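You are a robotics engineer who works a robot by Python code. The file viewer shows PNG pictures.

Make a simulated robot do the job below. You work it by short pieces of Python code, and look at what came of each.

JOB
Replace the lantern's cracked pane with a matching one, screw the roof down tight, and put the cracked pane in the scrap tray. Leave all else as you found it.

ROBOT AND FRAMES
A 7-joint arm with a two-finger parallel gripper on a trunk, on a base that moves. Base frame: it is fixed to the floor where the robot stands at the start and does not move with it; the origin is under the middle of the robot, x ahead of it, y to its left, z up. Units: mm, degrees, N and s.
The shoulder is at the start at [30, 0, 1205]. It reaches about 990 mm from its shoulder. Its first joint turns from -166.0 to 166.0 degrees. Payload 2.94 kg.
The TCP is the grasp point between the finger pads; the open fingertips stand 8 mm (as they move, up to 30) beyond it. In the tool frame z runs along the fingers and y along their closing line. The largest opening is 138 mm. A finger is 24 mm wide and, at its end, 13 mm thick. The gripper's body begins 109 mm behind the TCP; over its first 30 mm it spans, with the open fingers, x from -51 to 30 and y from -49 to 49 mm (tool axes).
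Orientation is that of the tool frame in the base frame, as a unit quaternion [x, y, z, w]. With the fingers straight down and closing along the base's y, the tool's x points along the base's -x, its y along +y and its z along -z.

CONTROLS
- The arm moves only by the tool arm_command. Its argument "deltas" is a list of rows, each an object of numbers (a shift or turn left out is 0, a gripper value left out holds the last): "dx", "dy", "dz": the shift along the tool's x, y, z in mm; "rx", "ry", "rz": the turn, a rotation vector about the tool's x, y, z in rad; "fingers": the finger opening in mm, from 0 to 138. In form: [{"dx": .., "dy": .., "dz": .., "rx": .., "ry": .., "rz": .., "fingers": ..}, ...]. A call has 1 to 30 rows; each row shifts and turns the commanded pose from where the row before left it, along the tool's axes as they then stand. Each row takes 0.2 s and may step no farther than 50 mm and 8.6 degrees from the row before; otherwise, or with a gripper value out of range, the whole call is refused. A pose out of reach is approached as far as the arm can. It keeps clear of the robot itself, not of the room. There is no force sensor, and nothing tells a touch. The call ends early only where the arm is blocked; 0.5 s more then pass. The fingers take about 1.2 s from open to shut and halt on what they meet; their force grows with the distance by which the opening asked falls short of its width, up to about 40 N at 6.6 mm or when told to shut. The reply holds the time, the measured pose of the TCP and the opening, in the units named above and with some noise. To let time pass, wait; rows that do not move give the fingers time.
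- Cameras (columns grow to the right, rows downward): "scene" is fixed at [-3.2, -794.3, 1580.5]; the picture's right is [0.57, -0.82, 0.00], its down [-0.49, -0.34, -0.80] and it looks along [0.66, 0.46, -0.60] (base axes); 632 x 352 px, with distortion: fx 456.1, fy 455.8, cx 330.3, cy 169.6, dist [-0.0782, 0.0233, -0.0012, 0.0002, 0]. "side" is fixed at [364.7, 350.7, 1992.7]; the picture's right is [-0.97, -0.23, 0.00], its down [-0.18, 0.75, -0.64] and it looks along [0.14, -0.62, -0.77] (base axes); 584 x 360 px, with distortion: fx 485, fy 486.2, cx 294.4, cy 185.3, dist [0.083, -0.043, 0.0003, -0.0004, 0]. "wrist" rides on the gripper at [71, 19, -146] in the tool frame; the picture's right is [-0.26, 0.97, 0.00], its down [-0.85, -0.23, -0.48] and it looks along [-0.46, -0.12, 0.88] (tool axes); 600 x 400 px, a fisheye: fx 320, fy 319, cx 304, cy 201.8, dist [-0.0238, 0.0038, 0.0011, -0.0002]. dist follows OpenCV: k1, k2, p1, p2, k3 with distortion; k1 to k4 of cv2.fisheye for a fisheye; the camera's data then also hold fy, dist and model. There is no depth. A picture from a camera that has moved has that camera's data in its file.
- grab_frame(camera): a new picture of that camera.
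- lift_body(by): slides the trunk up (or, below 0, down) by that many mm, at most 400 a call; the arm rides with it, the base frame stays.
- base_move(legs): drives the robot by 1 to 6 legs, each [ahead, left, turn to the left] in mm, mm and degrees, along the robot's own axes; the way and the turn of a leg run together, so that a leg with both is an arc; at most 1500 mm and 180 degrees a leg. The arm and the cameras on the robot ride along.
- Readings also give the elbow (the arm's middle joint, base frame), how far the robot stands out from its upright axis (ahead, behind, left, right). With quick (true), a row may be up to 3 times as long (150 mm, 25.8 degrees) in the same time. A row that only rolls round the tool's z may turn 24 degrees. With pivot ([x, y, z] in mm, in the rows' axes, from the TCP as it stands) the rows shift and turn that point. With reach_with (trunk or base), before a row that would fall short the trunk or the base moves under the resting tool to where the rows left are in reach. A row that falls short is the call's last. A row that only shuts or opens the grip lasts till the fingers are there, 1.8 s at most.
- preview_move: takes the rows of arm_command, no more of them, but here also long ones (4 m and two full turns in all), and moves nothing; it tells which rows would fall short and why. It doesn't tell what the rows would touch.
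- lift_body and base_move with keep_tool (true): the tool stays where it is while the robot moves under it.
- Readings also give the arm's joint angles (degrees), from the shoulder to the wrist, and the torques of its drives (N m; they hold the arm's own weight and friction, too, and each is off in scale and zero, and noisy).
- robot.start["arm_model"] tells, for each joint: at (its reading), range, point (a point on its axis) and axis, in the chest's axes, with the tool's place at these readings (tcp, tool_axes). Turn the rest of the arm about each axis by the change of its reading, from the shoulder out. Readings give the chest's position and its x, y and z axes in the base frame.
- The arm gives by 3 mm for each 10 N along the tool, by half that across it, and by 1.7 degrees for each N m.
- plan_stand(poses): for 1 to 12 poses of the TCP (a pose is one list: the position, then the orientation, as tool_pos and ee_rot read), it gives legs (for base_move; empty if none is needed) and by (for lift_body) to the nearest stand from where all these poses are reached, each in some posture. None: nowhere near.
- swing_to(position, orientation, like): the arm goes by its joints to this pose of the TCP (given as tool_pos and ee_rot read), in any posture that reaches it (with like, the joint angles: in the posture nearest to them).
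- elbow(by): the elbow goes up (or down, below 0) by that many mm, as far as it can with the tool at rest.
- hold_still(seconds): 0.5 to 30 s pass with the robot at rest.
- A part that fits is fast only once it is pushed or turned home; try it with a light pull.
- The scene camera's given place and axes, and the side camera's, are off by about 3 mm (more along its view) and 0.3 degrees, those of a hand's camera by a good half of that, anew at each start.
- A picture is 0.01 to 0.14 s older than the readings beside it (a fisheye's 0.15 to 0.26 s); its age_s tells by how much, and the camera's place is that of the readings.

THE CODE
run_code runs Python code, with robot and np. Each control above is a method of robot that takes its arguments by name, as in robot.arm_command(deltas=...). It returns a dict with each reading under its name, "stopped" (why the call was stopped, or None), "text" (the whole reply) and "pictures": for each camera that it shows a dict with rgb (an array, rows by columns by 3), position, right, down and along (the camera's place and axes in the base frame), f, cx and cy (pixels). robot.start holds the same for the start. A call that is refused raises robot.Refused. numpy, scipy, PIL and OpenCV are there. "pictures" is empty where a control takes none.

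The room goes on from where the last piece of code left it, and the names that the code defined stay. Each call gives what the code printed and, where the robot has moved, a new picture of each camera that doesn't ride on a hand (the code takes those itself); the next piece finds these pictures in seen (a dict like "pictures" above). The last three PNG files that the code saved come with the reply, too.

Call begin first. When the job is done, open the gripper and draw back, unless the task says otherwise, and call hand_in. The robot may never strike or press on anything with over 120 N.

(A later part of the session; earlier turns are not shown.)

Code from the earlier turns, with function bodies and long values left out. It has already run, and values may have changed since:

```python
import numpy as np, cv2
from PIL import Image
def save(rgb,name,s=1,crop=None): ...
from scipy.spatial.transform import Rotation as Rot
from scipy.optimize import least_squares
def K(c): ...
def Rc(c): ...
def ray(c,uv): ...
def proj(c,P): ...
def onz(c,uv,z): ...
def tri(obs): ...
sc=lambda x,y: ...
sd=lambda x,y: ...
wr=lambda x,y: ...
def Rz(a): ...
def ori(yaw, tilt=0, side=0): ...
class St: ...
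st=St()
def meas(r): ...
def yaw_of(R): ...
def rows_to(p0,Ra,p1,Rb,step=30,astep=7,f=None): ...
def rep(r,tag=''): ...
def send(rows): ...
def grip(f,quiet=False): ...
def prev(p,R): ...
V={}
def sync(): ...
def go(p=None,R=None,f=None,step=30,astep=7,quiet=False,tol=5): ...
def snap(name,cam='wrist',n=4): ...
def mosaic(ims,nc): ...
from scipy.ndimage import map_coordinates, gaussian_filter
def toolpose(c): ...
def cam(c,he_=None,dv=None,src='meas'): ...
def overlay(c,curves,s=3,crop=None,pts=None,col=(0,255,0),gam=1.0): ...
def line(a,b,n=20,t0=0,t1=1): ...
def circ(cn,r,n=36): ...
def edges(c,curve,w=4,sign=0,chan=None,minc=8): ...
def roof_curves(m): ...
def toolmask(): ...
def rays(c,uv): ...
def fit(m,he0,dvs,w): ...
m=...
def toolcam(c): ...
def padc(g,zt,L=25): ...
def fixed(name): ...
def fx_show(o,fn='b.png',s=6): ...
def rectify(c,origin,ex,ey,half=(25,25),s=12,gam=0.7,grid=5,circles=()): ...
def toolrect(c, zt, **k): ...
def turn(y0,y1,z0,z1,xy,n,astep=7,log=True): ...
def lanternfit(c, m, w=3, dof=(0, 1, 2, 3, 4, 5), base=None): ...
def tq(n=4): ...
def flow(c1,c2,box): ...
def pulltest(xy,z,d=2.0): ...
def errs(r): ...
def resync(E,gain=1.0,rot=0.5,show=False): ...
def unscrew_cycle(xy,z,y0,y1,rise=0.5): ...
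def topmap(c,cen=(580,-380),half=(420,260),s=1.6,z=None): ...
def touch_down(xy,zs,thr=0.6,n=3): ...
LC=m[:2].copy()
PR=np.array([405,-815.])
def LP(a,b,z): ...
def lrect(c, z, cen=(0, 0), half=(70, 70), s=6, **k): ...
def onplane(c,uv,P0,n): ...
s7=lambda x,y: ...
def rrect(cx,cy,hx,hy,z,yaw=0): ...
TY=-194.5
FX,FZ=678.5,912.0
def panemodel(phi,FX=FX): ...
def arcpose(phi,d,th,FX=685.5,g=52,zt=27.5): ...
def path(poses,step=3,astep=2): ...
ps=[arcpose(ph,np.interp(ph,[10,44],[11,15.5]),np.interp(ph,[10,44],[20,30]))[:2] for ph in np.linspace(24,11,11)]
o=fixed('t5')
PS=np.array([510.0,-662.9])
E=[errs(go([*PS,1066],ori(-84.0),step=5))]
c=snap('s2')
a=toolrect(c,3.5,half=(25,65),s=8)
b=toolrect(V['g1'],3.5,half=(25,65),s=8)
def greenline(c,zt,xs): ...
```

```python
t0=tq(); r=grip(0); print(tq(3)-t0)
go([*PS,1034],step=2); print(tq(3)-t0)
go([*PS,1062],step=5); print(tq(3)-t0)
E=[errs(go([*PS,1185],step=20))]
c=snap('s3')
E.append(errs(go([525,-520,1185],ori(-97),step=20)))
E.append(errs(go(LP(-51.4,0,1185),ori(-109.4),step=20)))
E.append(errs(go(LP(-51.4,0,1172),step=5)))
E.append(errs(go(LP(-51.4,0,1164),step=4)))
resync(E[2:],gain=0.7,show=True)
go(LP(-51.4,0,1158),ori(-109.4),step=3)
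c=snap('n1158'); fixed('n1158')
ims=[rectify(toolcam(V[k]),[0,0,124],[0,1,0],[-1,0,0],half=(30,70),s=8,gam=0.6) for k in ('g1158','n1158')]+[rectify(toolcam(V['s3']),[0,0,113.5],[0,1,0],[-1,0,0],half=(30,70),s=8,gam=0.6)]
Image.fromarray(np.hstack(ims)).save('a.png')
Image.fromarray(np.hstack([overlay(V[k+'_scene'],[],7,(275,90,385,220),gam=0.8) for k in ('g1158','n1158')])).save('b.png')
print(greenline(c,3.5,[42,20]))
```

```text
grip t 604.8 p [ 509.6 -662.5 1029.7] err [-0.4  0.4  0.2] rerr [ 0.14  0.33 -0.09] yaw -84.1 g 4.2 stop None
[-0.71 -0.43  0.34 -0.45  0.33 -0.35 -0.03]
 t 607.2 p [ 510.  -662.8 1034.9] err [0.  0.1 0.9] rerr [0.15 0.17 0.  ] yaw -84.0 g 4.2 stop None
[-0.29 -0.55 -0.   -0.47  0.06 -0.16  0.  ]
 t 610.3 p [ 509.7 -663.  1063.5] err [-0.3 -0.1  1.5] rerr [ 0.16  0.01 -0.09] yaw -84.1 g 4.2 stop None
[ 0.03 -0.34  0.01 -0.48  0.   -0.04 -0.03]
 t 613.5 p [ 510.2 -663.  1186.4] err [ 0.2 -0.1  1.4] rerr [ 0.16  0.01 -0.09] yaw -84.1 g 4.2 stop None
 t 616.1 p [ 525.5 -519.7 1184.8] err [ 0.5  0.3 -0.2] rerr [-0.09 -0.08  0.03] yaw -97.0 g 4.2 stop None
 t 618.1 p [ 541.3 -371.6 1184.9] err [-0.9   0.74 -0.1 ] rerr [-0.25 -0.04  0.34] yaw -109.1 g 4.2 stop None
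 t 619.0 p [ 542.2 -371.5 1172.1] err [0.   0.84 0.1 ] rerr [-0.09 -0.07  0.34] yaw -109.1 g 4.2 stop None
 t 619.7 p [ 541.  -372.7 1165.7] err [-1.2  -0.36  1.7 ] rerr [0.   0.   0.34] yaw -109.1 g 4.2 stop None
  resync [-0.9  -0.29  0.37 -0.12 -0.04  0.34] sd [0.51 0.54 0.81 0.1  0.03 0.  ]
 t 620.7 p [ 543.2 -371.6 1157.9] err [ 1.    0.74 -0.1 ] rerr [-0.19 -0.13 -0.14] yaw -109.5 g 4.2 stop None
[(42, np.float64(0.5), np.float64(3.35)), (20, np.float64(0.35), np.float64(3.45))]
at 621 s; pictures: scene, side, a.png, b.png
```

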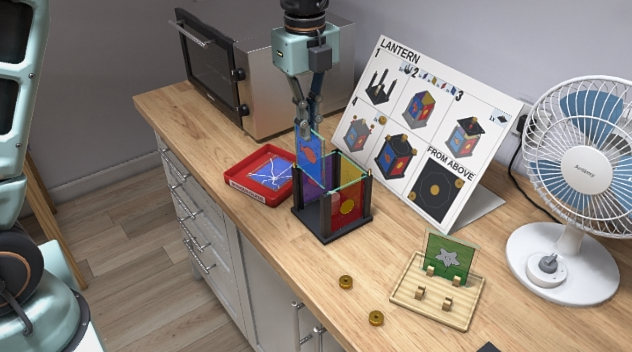

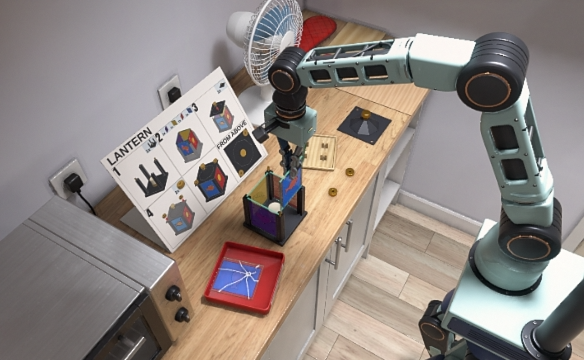

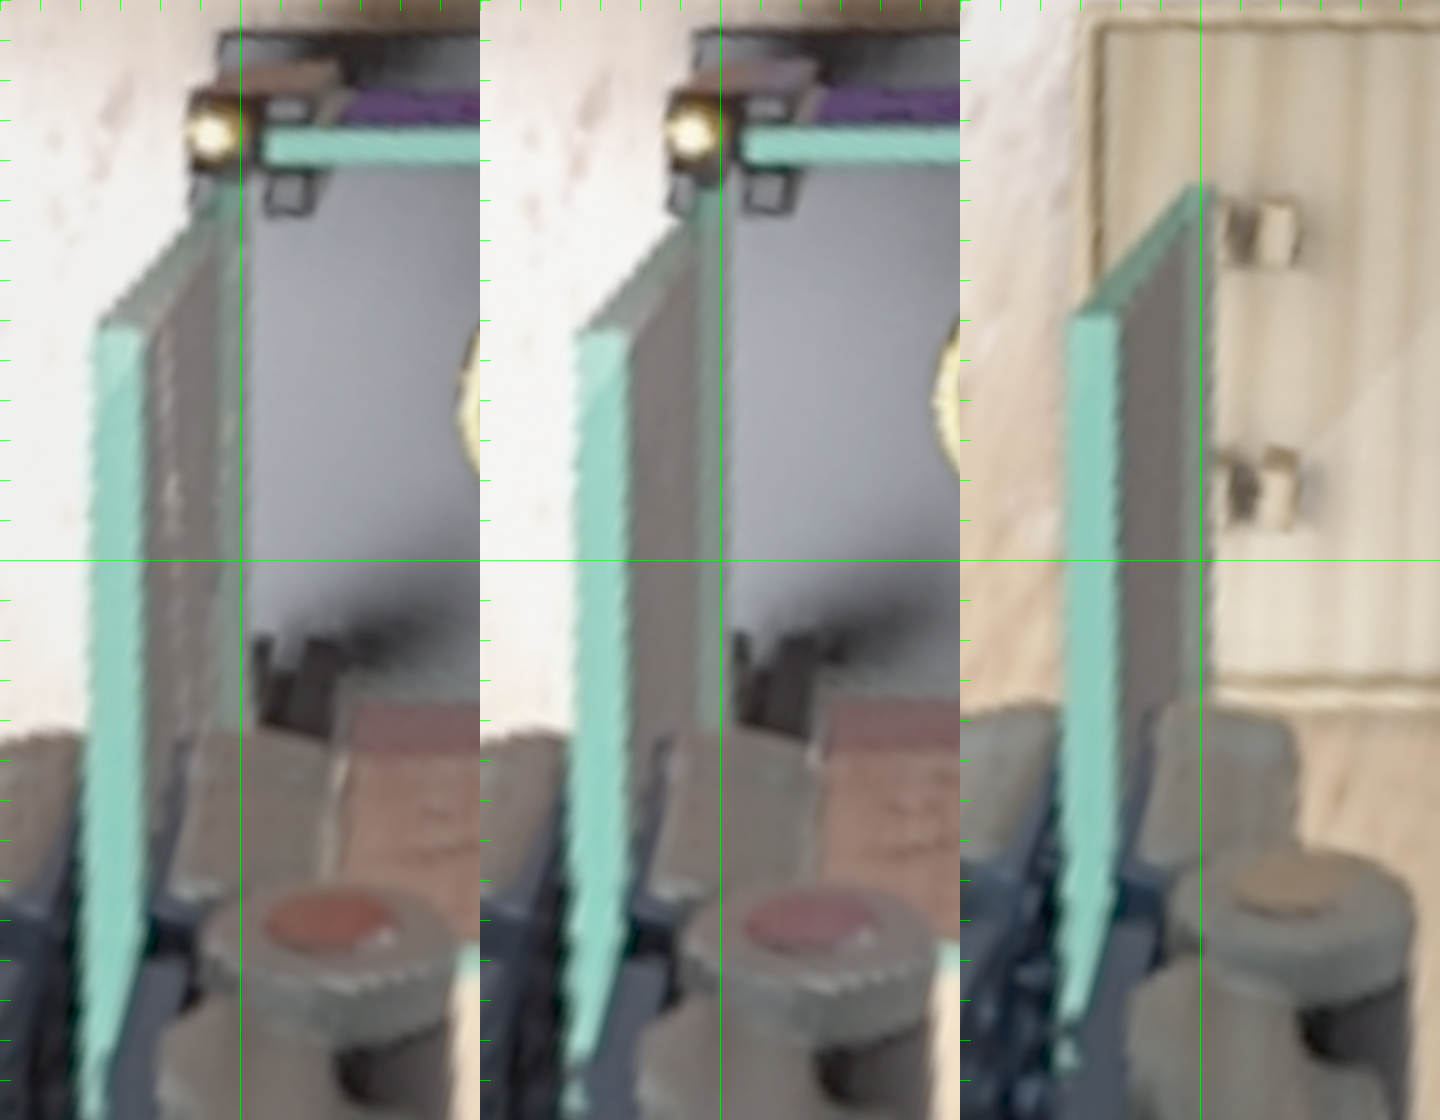

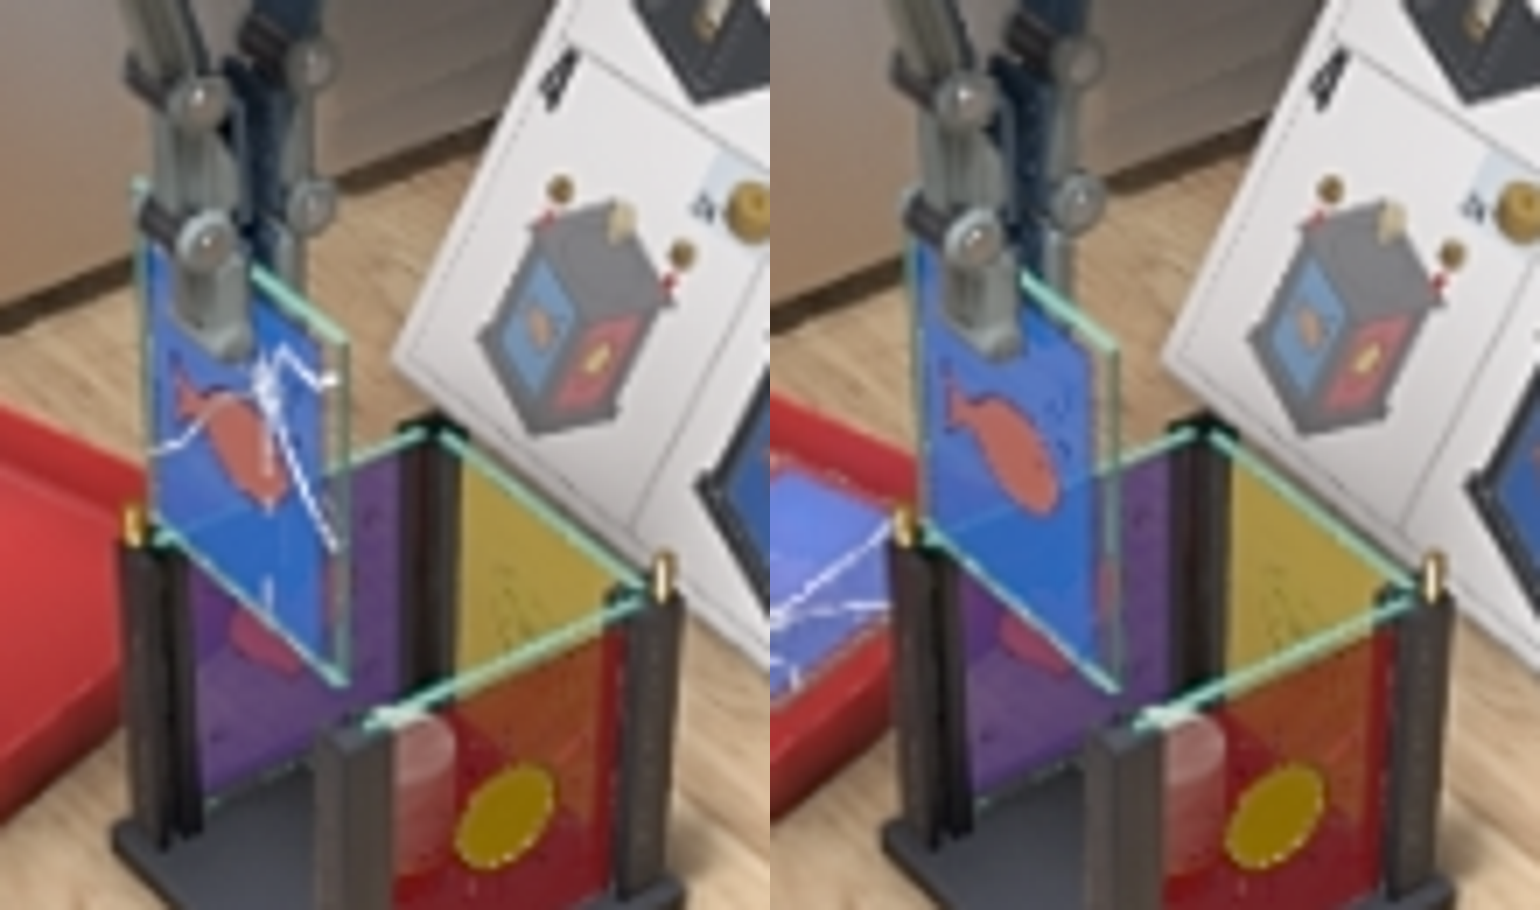

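```python
XY=LP(-51.5,0.3,0)[:2]
go([*XY,1153],step=2)
c=snap('n1153')
a=rectify(toolcam(c),[0,0,119],[0,1,0],[-1,0,0],half=(25,70),s=8,gam=0.6)
zc=touch_down(XY,[1151.5,1150,1149,1148,1147,1146,1145,1143.5,1142],thr=1.0)
print(zc)
c=snap('n2'); o=fixed('n2')
b=rectify(toolcam(c),[0,0,st.p[2]-1034],[0,1,0],[-1,0,0],half=(25,70),s=8,gam=0.6)
Image.fromarray(np.hstack([a,b,overlay(o['scene'],[],10,(280,100,350,212),gam=0.7)])).save('a.png')
```

```text
t 622.2 p [ 542.1 -372.3 1153.4] err [-0.1  -0.27  0.4 ] rerr [-0.19 -0.13 -0.14] yaw -109.5 g 4.2 stop None
1151.5 [543.0, -372.5, 1152.4] [-0.04 -0.23 -0.38  0.1   0.    0.05  0.05]
1150 [542.1, -371.3, 1151.6] [ 0.16 -0.24 -0.12  0.18  0.03  0.03  0.01]
1149 [542.3, -372.4, 1149.2] [-0.07 -0.15 -0.15 -0.09  0.    0.02  0.03]
1148 [542.3, -372.4, 1149.2] [ 0.16 -0.14 -0.15 -0.   -0.03  0.02  0.01]
1147 [543.8, -370.4, 1147.4] [ 0.03  0.03 -0.14  0.11 -0.05  0.02  0.07]
1146 [543.7, -370.4, 1147.4] [ 0.09  0.08 -0.35  0.14 -0.01 -0.02  0.02]
1145 [543.1, -372.1, 1145.2] [ 0.06 -0.18 -0.1  -0.17 -0.01 -0.03  0.02]
1143.5 [544.2, -370.7, 1144.5] [ 0.35 -0.41 -0.08 -0.05  0.02 -0.04  0.01]
1142 [543.5, -372.0, 1141.8] [ 0.25 -0.25 -0.17 -0.02  0.01  0.01  0.04]
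None
at 643 s; pictures: scene, side, a.png
```

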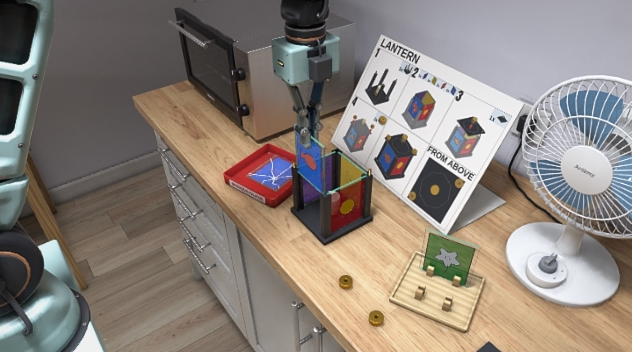

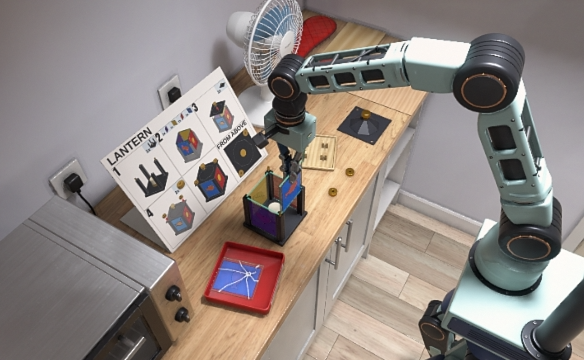

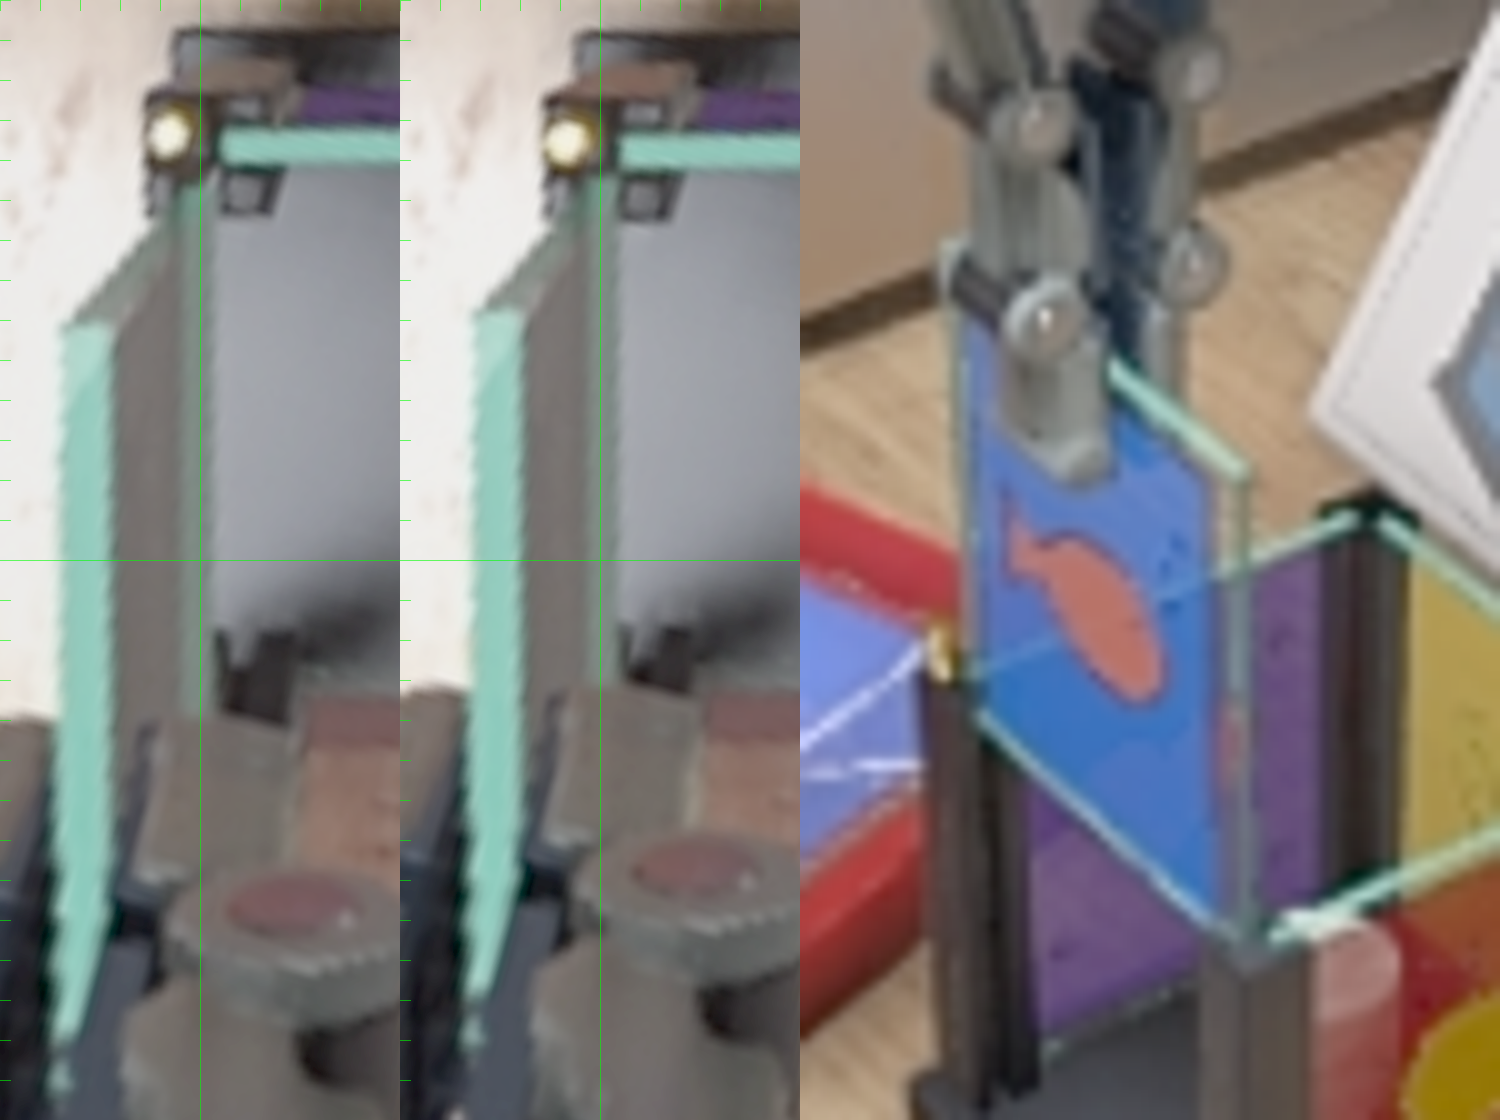

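```python
tb=tq()
for z in (1134,1122,1105,1085,1065,1050,1042):
    r=go([*XY,z],step=4); t=tq(2); print(t-tb)
    if r['tool_pos'][2]-z>2.8: raise RuntimeError('snag')
zc=touch_down(XY,[1040,1039,1038,1037,1036,1035,1034],thr=0.9)
print(zc)
c=snap('n3')
Image.fromarray(np.hstack([toolrect(c,4.5,half=(30,65),s=8),toolrect(V['g2'],3.5,half=(30,65),s=8)])).save('a.png')
```

```text
t 645.6 p [ 544.  -369.9 1134.1] err [1.8  2.13 0.1 ] rerr [-0.19 -0.13 -0.14] yaw -109.5 g 4.2 stop None
[ 0.16 -0.39  0.04 -0.17  0.    0.01 -0.01]
 t 647.7 p [ 543.8 -371.4 1122.3] err [1.6  0.63 0.3 ] rerr [-0.19 -0.13 -0.14] yaw -109.5 g 4.2 stop None
[ 0.01 -0.19  0.11 -0.16 -0.    0.04  0.  ]
 t 649.9 p [ 543.  -371.4 1103.8] err [ 0.8   0.63 -1.2 ] rerr [-0.19 -0.13 -0.14] yaw -109.5 g 4.2 stop None
[-0.05 -0.16 -0.32  0.02 -0.04  0.06 -0.01]
 t 652.2 p [ 542.6 -372.  1086.3] err [0.4  0.03 1.3 ] rerr [-0.19 -0.13 -0.14] yaw -109.5 g 4.2 stop None
[ 0.15 -0.7   0.04  0.4  -0.02  0.01 -0.02]
 t 654.5 p [ 543.8 -370.5 1064.7] err [ 1.6   1.53 -0.3 ] rerr [-0.19 -0.13 -0.14] yaw -109.5 g 4.2 stop None
[ 0.16 -0.33  0.05  0.36  0.01 -0.06 -0.04]
 t 656.6 p [ 542.4 -370.7 1049.7] err [ 0.2   1.33 -0.3 ] rerr [-0.09 -0.07 -0.14] yaw -109.5 g 4.2 stop None
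[ 0.36 -0.52 -0.07  0.75 -0.16  0.08 -0.01]
 t 658.4 p [ 543.6 -371.2 1042.3] err [1.4  0.83 0.3 ] rerr [-0.19 -0.13 -0.14] yaw -109.5 g 4.2 stop None
[ 0.43 -0.69 -0.14  1.02 -0.09  0.01 -0.02]
1040 [543.8, -371.9, 1041.4] [-0.32  0.05  0.04 -0.09 -0.02 -0.01 -0.  ]
1039 [542.5, -371.8, 1038.1] [-0.36  0.09  0.02  0.01  0.05 -0.06 -0.03]
1038 [542.5, -371.8, 1038.1] [-0.19  0.49  0.04  0.29  0.04 -0.05 -0.  ]
1037 [542.4, -371.9, 1038.0] [-0.55  1.53  0.39  1.51  0.11 -0.06 -0.01]
1037
at 669 s; pictures: scene, side, a.png
```

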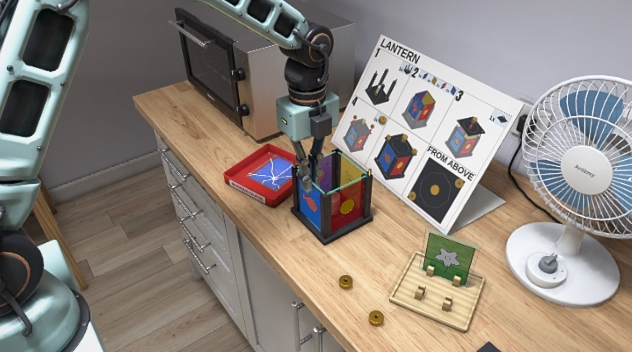

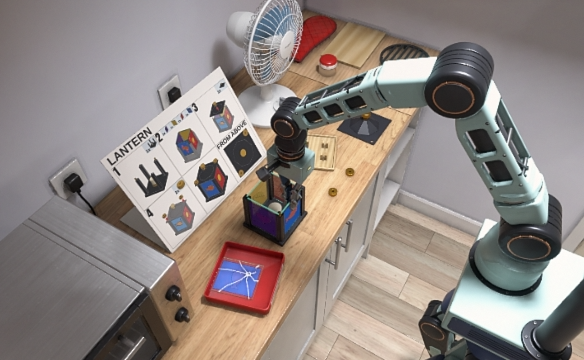

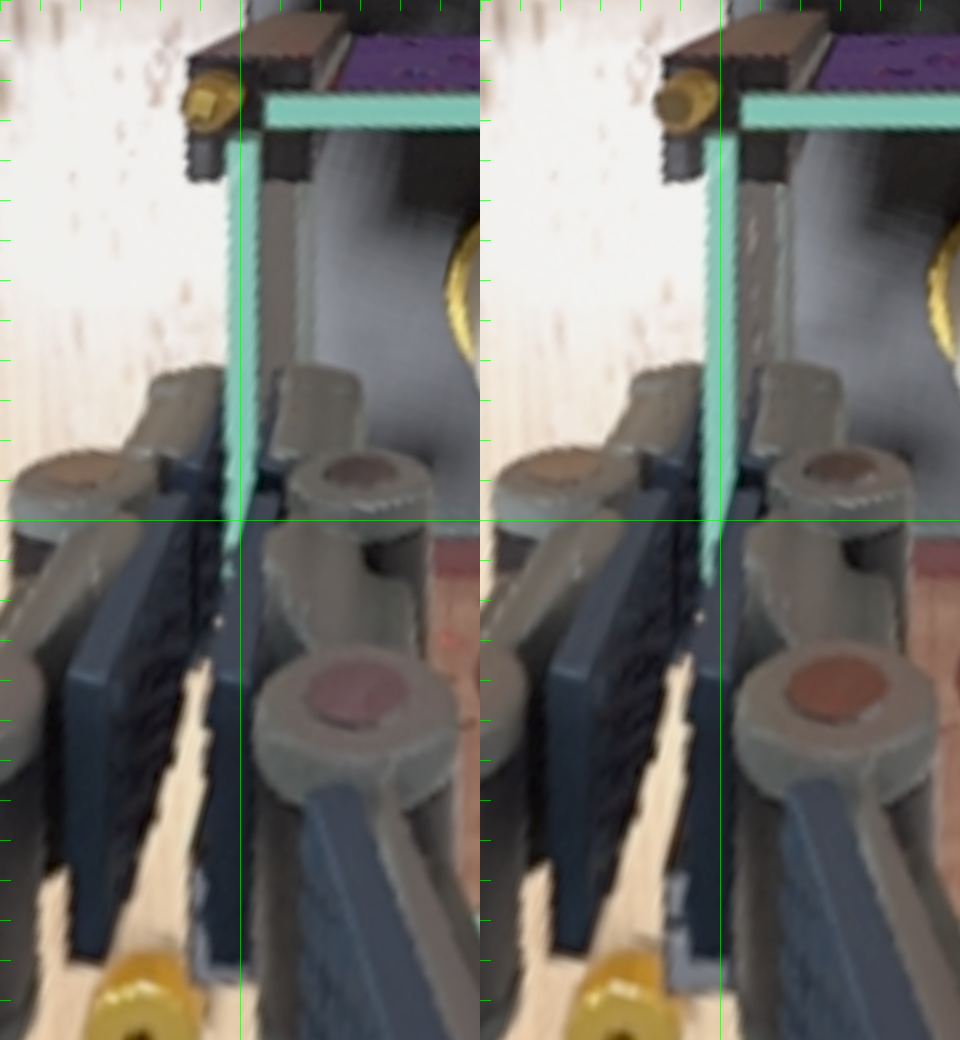

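```python
grip(10); grip(24)
go([*XY,1080],step=8,tol=7)
E=[errs(go([*XY,1100],tol=7))]
grip(138)
E.append(errs(go(LP(-40,0,1100),ori(-64.1),tol=7)))
E.append(errs(go(LP(-40,0,1100),ori(-19.1),tol=7)))
resync(E,show=True)
go(LP(-40,0,1085),ori(-19.1),step=8); snap('q2')
go(LP(0,0,1085),ori(-19.1),step=12); snap('q1')
ims=[lrect(cam(V[n],src='cmd'),1034,s=5) for n in ('o2','q2','o1','q1')]
Image.fromarray(mosaic(ims,2)).save('a.png')
o=fixed('q1')
Image.fromarray(np.hstack([overlay(V['k7_scene'],[],8,(280,140,380,250),gam=0.8),overlay(o['scene'],[],8,(280,140,380,250),gam=0.8)])).save('b.png')
```

```text
grip t 670.2 p [ 542.4 -371.2 1038.4] err [0.2  0.83 1.4 ] rerr [ 0.07 -0.09 -0.14] yaw -109.5 g 10.1 stop None
grip t 670.9 p [ 542.4 -371.1 1038.4] err [0.2  0.93 1.4 ] rerr [ 0.16 -0.03 -0.14] yaw -109.5 g 24.0 stop None
 t 672.4 p [ 543.1 -372.1 1079.3] err [ 0.9  -0.07 -0.7 ] rerr [ 0.07 -0.09 -0.14] yaw -109.5 g 24.0 stop None
 t 673.0 p [ 543.2 -372.3 1099.8] err [ 1.   -0.27 -0.2 ] rerr [ 0.16 -0.03 -0.14] yaw -109.5 g 24.0 stop None
grip t 674.3 p [ 542.9 -372.3 1100. ] err [ 0.7  -0.27  0.  ] rerr [ 0.16 -0.03 -0.14] yaw -109.5 g 138.4 stop None
 t 676.2 p [ 555.2 -374.7 1099.6] err [ 2.23  1.37 -0.4 ] rerr [ 0.04 -0.16 -0.32] yaw -64.4 g 138.4 stop None
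 t 678.1 p [ 554.9 -374.7 1099.4] err [ 1.93  1.37 -0.6 ] rerr [ 0.09 -0.13 -0.24] yaw -19.3 g 138.4 stop None
  resync [ 1.52  0.13 -0.6   0.1  -0.11 -0.23] sd [0.52 0.78 0.16 0.05 0.06 0.08]
 t 678.9 p [ 552.2 -375.9 1086.3] err [-0.77  0.17  1.3 ] rerr [ 0.09 -0.13 -0.13] yaw -19.2 g 138.4 stop None
 t 680.6 p [ 588.8 -389.1 1087.3] err [-1.97  0.06  2.3 ] rerr [ 0.11 -0.02 -0.13] yaw -19.2 g 138.4 stop None
at 681 s; pictures: scene, side, a.png, b.png
```

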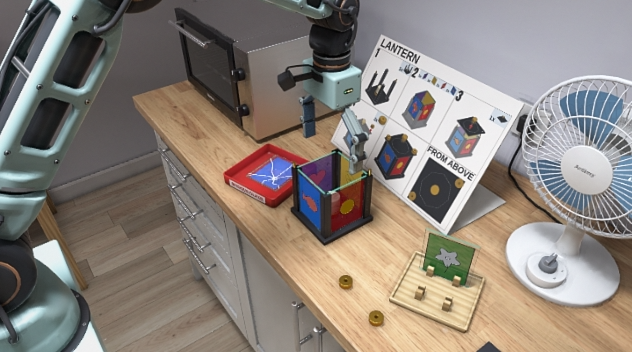

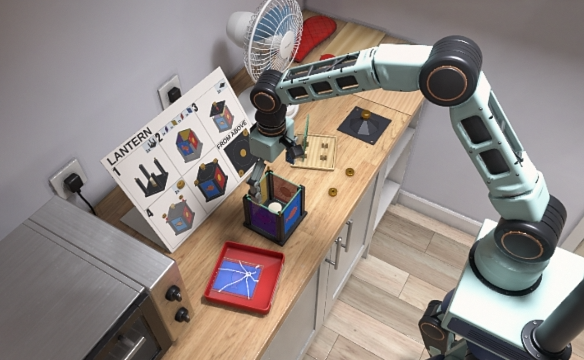

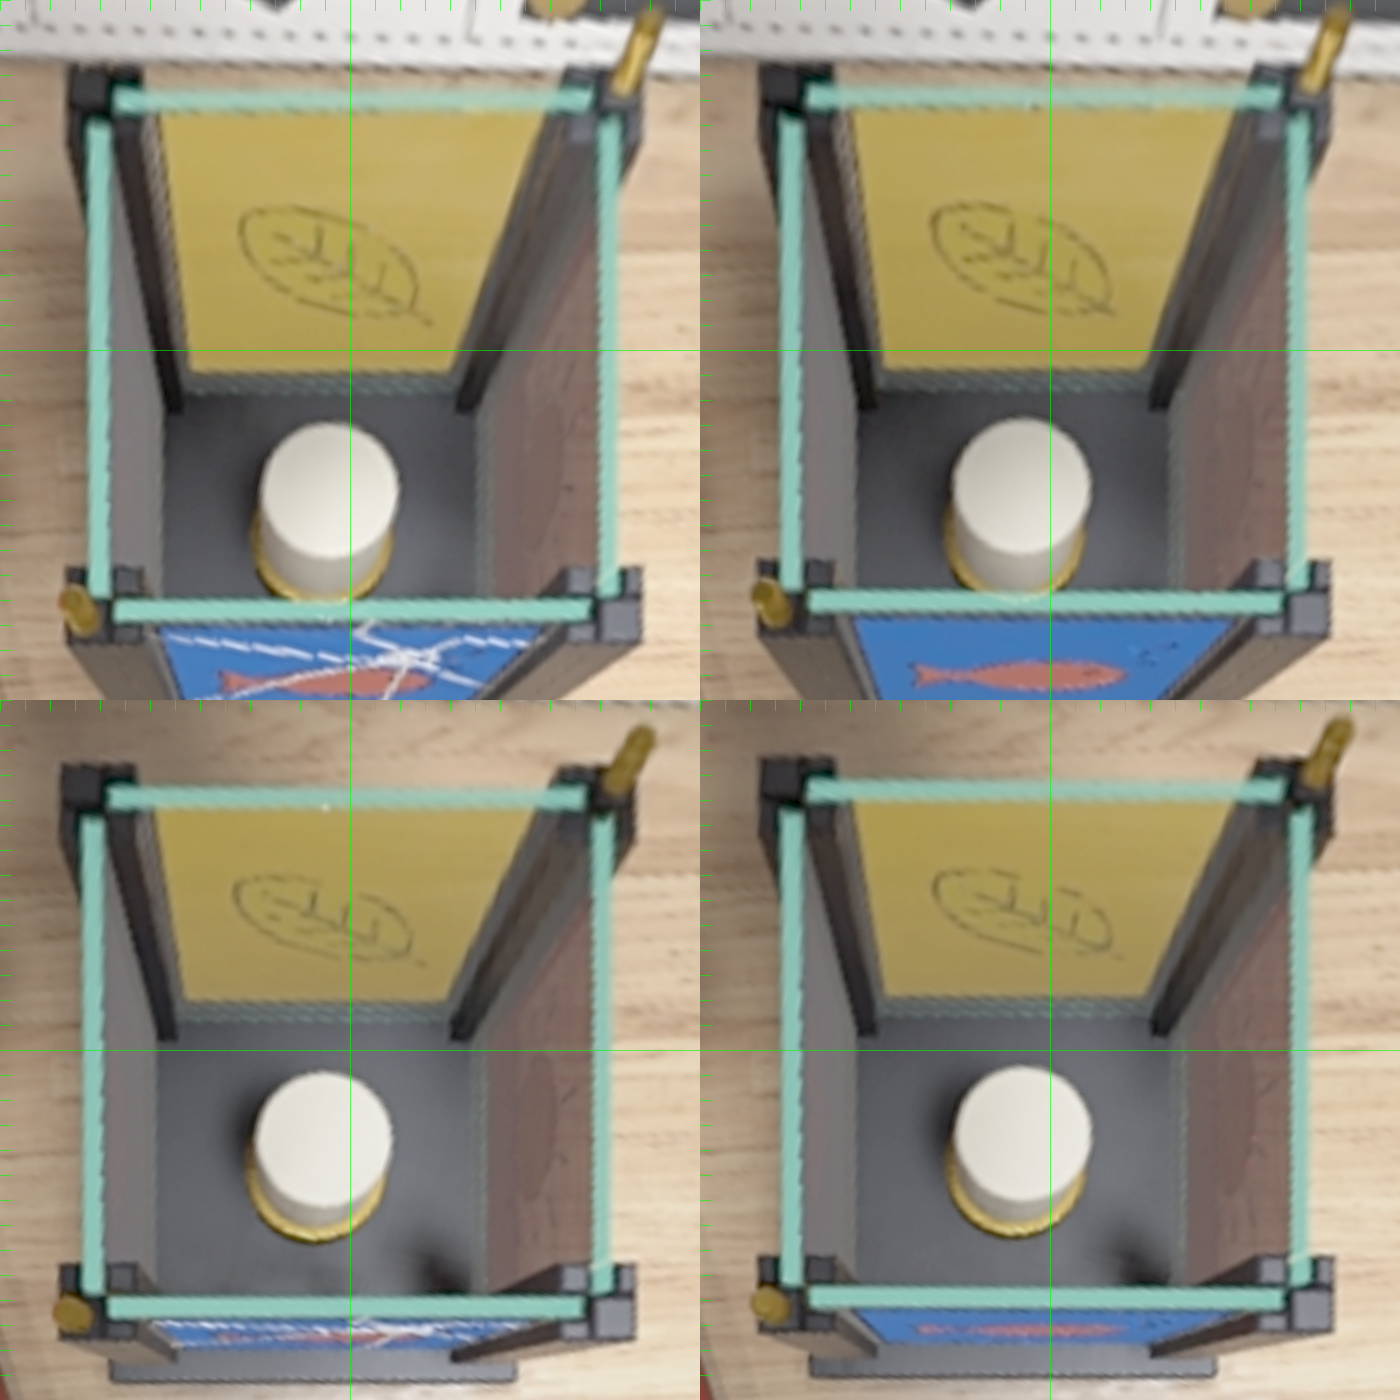

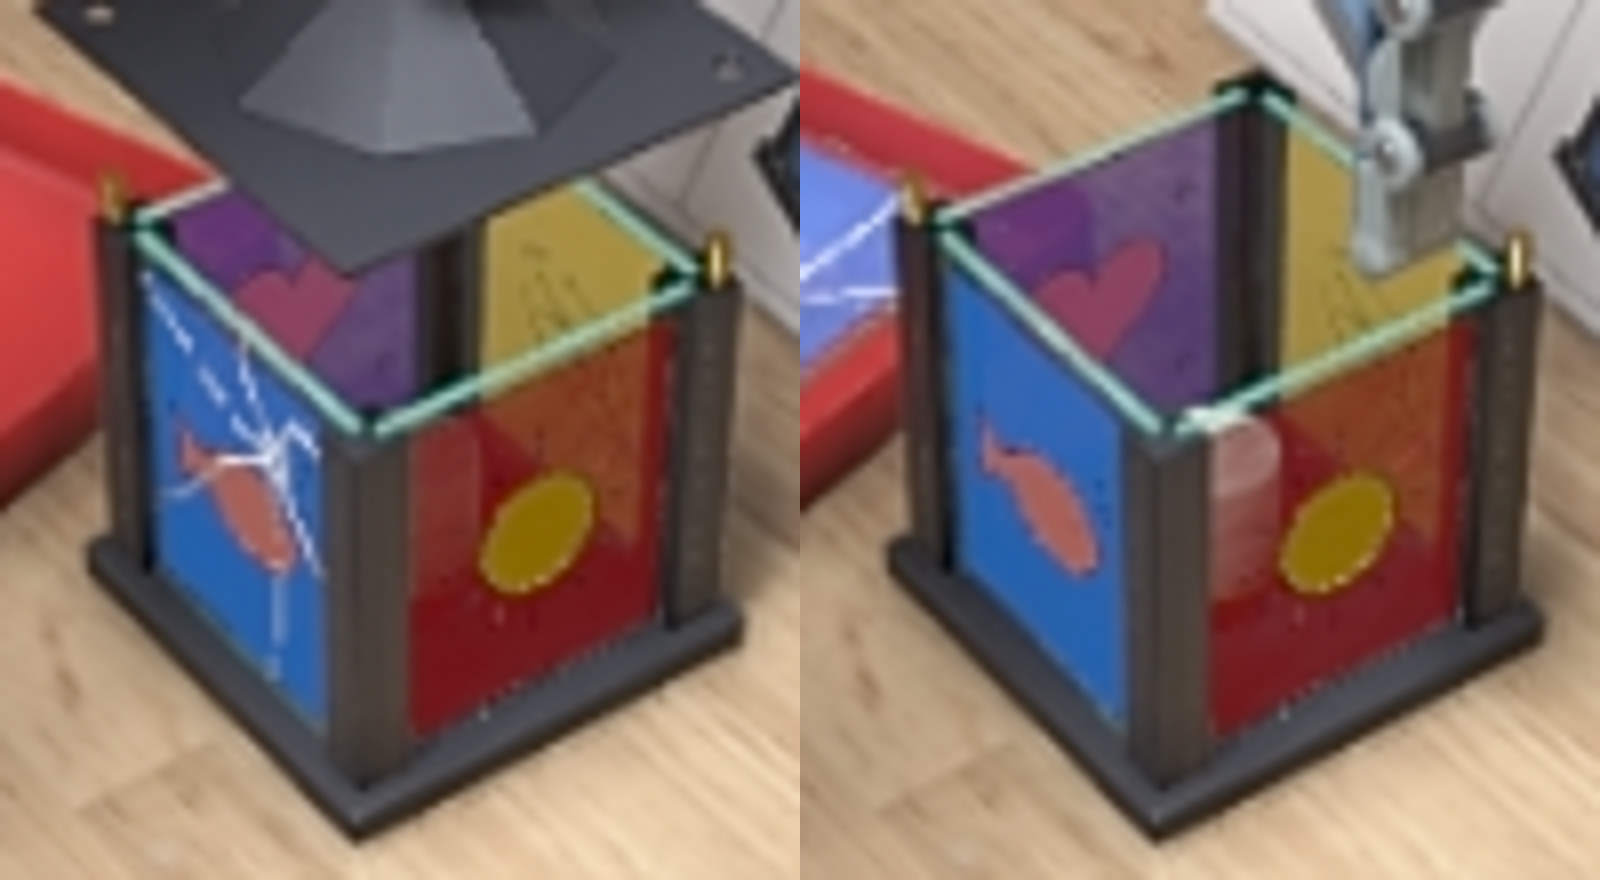

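```python
E=[errs(go([*LC,1150],step=20))]
grip(44)
E.append(errs(go([480,-560,1150]))); E.append(errs(go([*PR,1150])))
E.append(errs(go([*PR,1070]))); E.append(errs(go([*PR,1015],step=20))); E.append(errs(go([*PR,995],step=8)))
resync(E[2:],gain=0.8,show=True)
go([*PR,976],ori(-19.1),step=4); c=snap('k11')
def roof_in_tool(c,z0=63.4,x0=None,sides=None):
    tc=toolcam(c); h=m[3]
    def curves(x):
        Rr=Rot.from_rotvec(np.radians(x[3:])).as_matrix()
        cs=[x[:3]+Rr@np.array([a*h,b*h,0]) for a,b in [(1,-1),(1,1),(-1,1),(-1,-1)]]
        return [line(cs[0],cs[1],20,0.03,0.97),line(cs[1],cs[2],20,0.03,0.97),line(cs[2],cs[3],16,0.03,0.97),line(cs[3],cs[0],20,0.35,0.97)]
    x=np.array([0,0,z0,0,0,0.]) if x0 is None else x0.copy()
    for w in (5,2.5,1.5):
        E_=[edges(tc,cu,w,chan=(1,0,0),sign=0,minc=10) for cu in curves(x)]
        def res(x):
            out=[]
            for cu,e in zip(curves(x),E_):
                if not e: continue
                uv=proj(tc,cu[[k[0] for k in e]]); out+=list(np.sum((uv-[k[1] for k in e])*[k[2] for k in e],1)/0.3)
            out=np.array(out); out=np.sign(out)*np.sqrt(2*np.log1p(out**2/2))
            return np.r_[out,x[3:5]/0.5]
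        x=least_squares(res,x).x
    return x,overlay(tc,curves(x),2.5,(150,10,450,270),gam=0.7,pts=[k[1] for e in E_ for k in e])
ims=[]
for n in ('k2','k3','k5','k7','k9','k11'):
    x,im=roof_in_tool(V[n]); print(n,x); ims.append(im)
Image.fromarray(np.hstack([ims[2],ims[5]])).save('a.png')
```

```text
t 682.3 p [ 589.4 -387.2 1151.7] err [-1.37  1.96  1.7 ] rerr [ 0.07 -0.25 -0.13] yaw -19.2 g 138.4 stop None
grip t 683.4 p [ 589.6 -387.2 1151.5] err [-1.17  1.96  1.5 ] rerr [ 0.09 -0.13 -0.13] yaw -19.2 g 43.6 stop None
 t 685.3 p [ 479.  -558.6 1152.7] err [-1.   1.4  2.7] rerr [ 0.19 -0.26 -0.13] yaw -19.2 g 43.6 stop None
 t 687.5 p [ 404.2 -813.5 1150.3] err [-0.8  1.5  0.3] rerr [ 0.32 -0.17 -0.35] yaw -19.5 g 43.6 stop None
 t 688.5 p [ 403.2 -812.4 1069.9] err [-1.8  2.6 -0.1] rerr [-0.02 -0.11 -0.13] yaw -19.2 g 43.6 stop None
 t 689.5 p [ 404.6 -813.7 1016.3] err [-0.4  1.3  1.3] rerr [-0.02 -0.11 -0.13] yaw -19.2 g 43.6 stop None
 t 690.5 p [ 404.1 -815.2  995.3] err [-0.9 -0.2  0.3] rerr [-0.02 -0.11 -0.13] yaw -19.2 g 43.6 stop None
  resync [-1.17  0.6   0.25  0.07 -0.13 -0.18] sd [0.51 1.   0.52 0.15 0.02 0.1 ]
 t 691.8 p [ 404.8 -815.6  976.6] err [-0.2 -0.6  0.6] rerr [-0.02 -0.11 -0.13] yaw -19.2 g 43.6 stop None
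k2 [ 0.54  0.25 63.58 -0.08 -0.17 -0.01]
k3 [ 0.66  0.03 63.71 -0.15 -0.24 -0.01]
k5 [ 1.01 -0.05 63.59 -0.39 -0.31  0.01]
k7 [ 0.81 -0.   63.67 -0.29 -0.18 -0.  ]
k9 [ 0.26  0.12 63.81 -0.    0.01 -0.  ]
k11 [ 0.54  0.39 60.37 -0.   -0.    0.32]
at 692 s; pictures: scene, side, a.png
```

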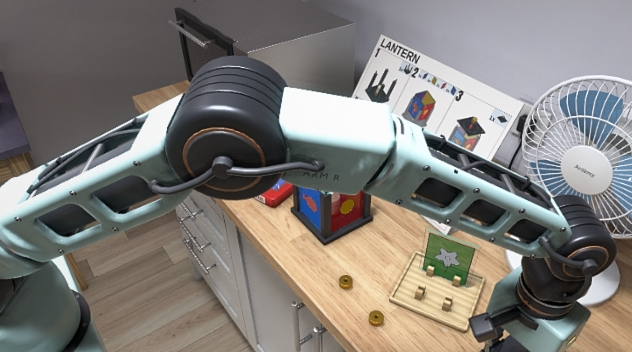

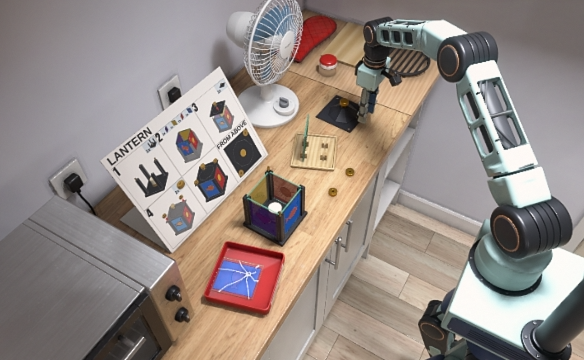

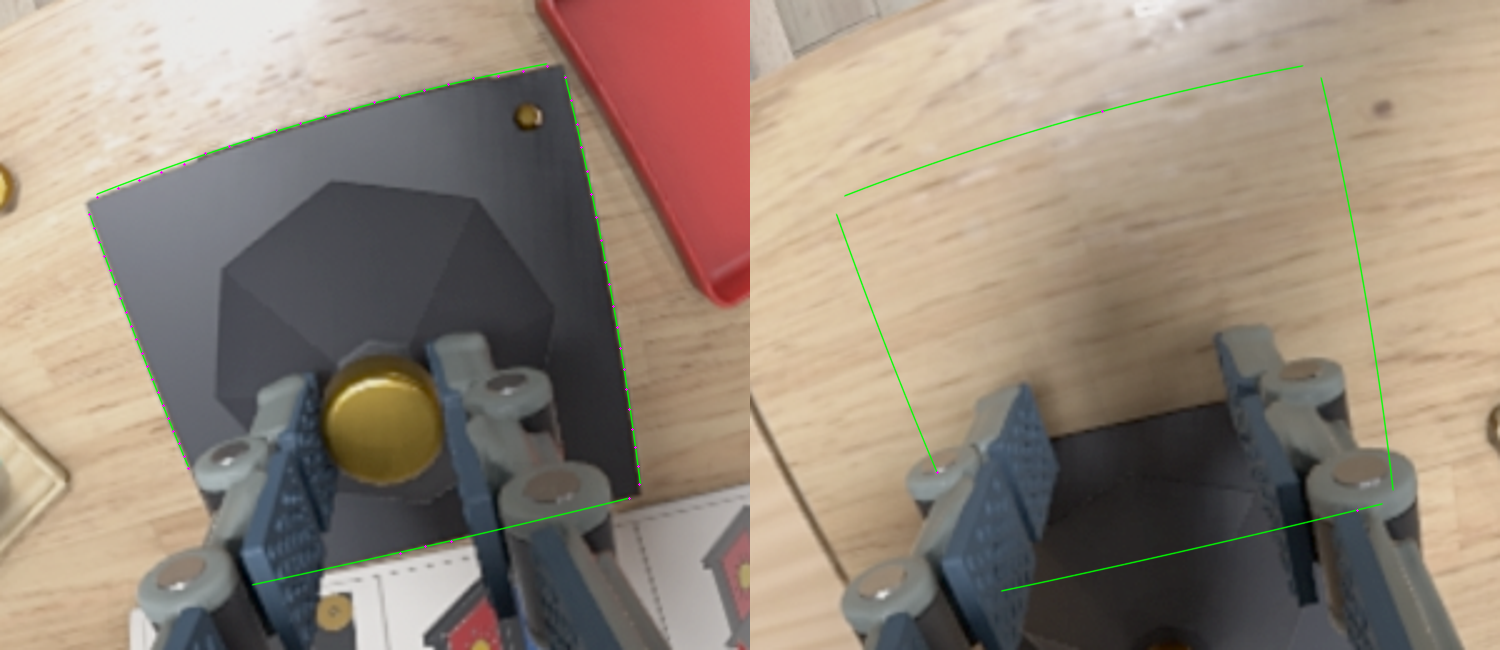

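```python
go([*PR,1030],step=10); go([*PR,1080],step=20)
grip(138)
go([450,-820,1080]); c=snap('k12'); print(st.last['text'])
save(c['rgb'],'a.png',2)
Image.fromarray(topmap(cam(c,src='cmd'),cen=(500,-800),half=(200,200),s=2.5,z=912)).save('b.png')
o=fixed('k12')
Image.fromarray(np.vstack([overlay(V['q1_side'],[],3.5,(190,70,420,320)),overlay(o['side'],[],3.5,(190,70,420,320))]).reshape(2,-1,805,3).transpose(1,0,2,3).reshape(-1,1610,3)).save('c.png')
```

```text
t 693.9 p [ 405.4 -815.4 1029.7] err [ 0.4 -0.4 -0.3] rerr [-0.04 -0.23 -0.13] yaw -19.2 g 43.6 stop None
 t 695.0 p [ 405.6 -815.5 1079.9] err [ 0.6 -0.5 -0.1] rerr [-0.02 -0.11 -0.13] yaw -19.2 g 43.6 stop None
grip t 696.2 p [ 405.8 -815.2 1080. ] err [ 0.8 -0.2  0. ] rerr [-0.21  0.15  0.21] yaw -18.9 g 137.5 stop None
 t 697.1 p [ 449.8 -817.9 1080.4] err [-0.2  2.1  0.4] rerr [-0.19  0.26  0.1 ] yaw -19.0 g 137.5 stop None
t: 697.1
tool_pos: [449.8, -817.9, 1080.4]
ee_rot: [0.165, 0.986, -0.002, -0.002]
grip_width: 137.5
joint angles: [37.6, 56.4, 4.7, 43.1, -4.3, 80.7, -32.3]
joint torques: [1.24, -23.97, 1.25, -7.56, 0.03, -0.04, -0.16]
elbow: [234.0, -540.8, 1376.0]
joints allow a turn about the tool's z of: [220.0, -150.0]
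trunk travel left (down, up): [-427.0, 27.0]
robot x, y, heading: [18.7, -276.9, -16.7]
stands out: [623.0, 283.0, 283.0, 486.0]
chest position: [15.4, -275.8, 1205.6]
chest axes: [[0.9575, -0.2886, 0.0003], [0.2886, 0.9575, 0.0], [-0.0003, 0.0001, 1.0]]
at 698 s; pictures: scene, side, a.png, b.png, c.png
```

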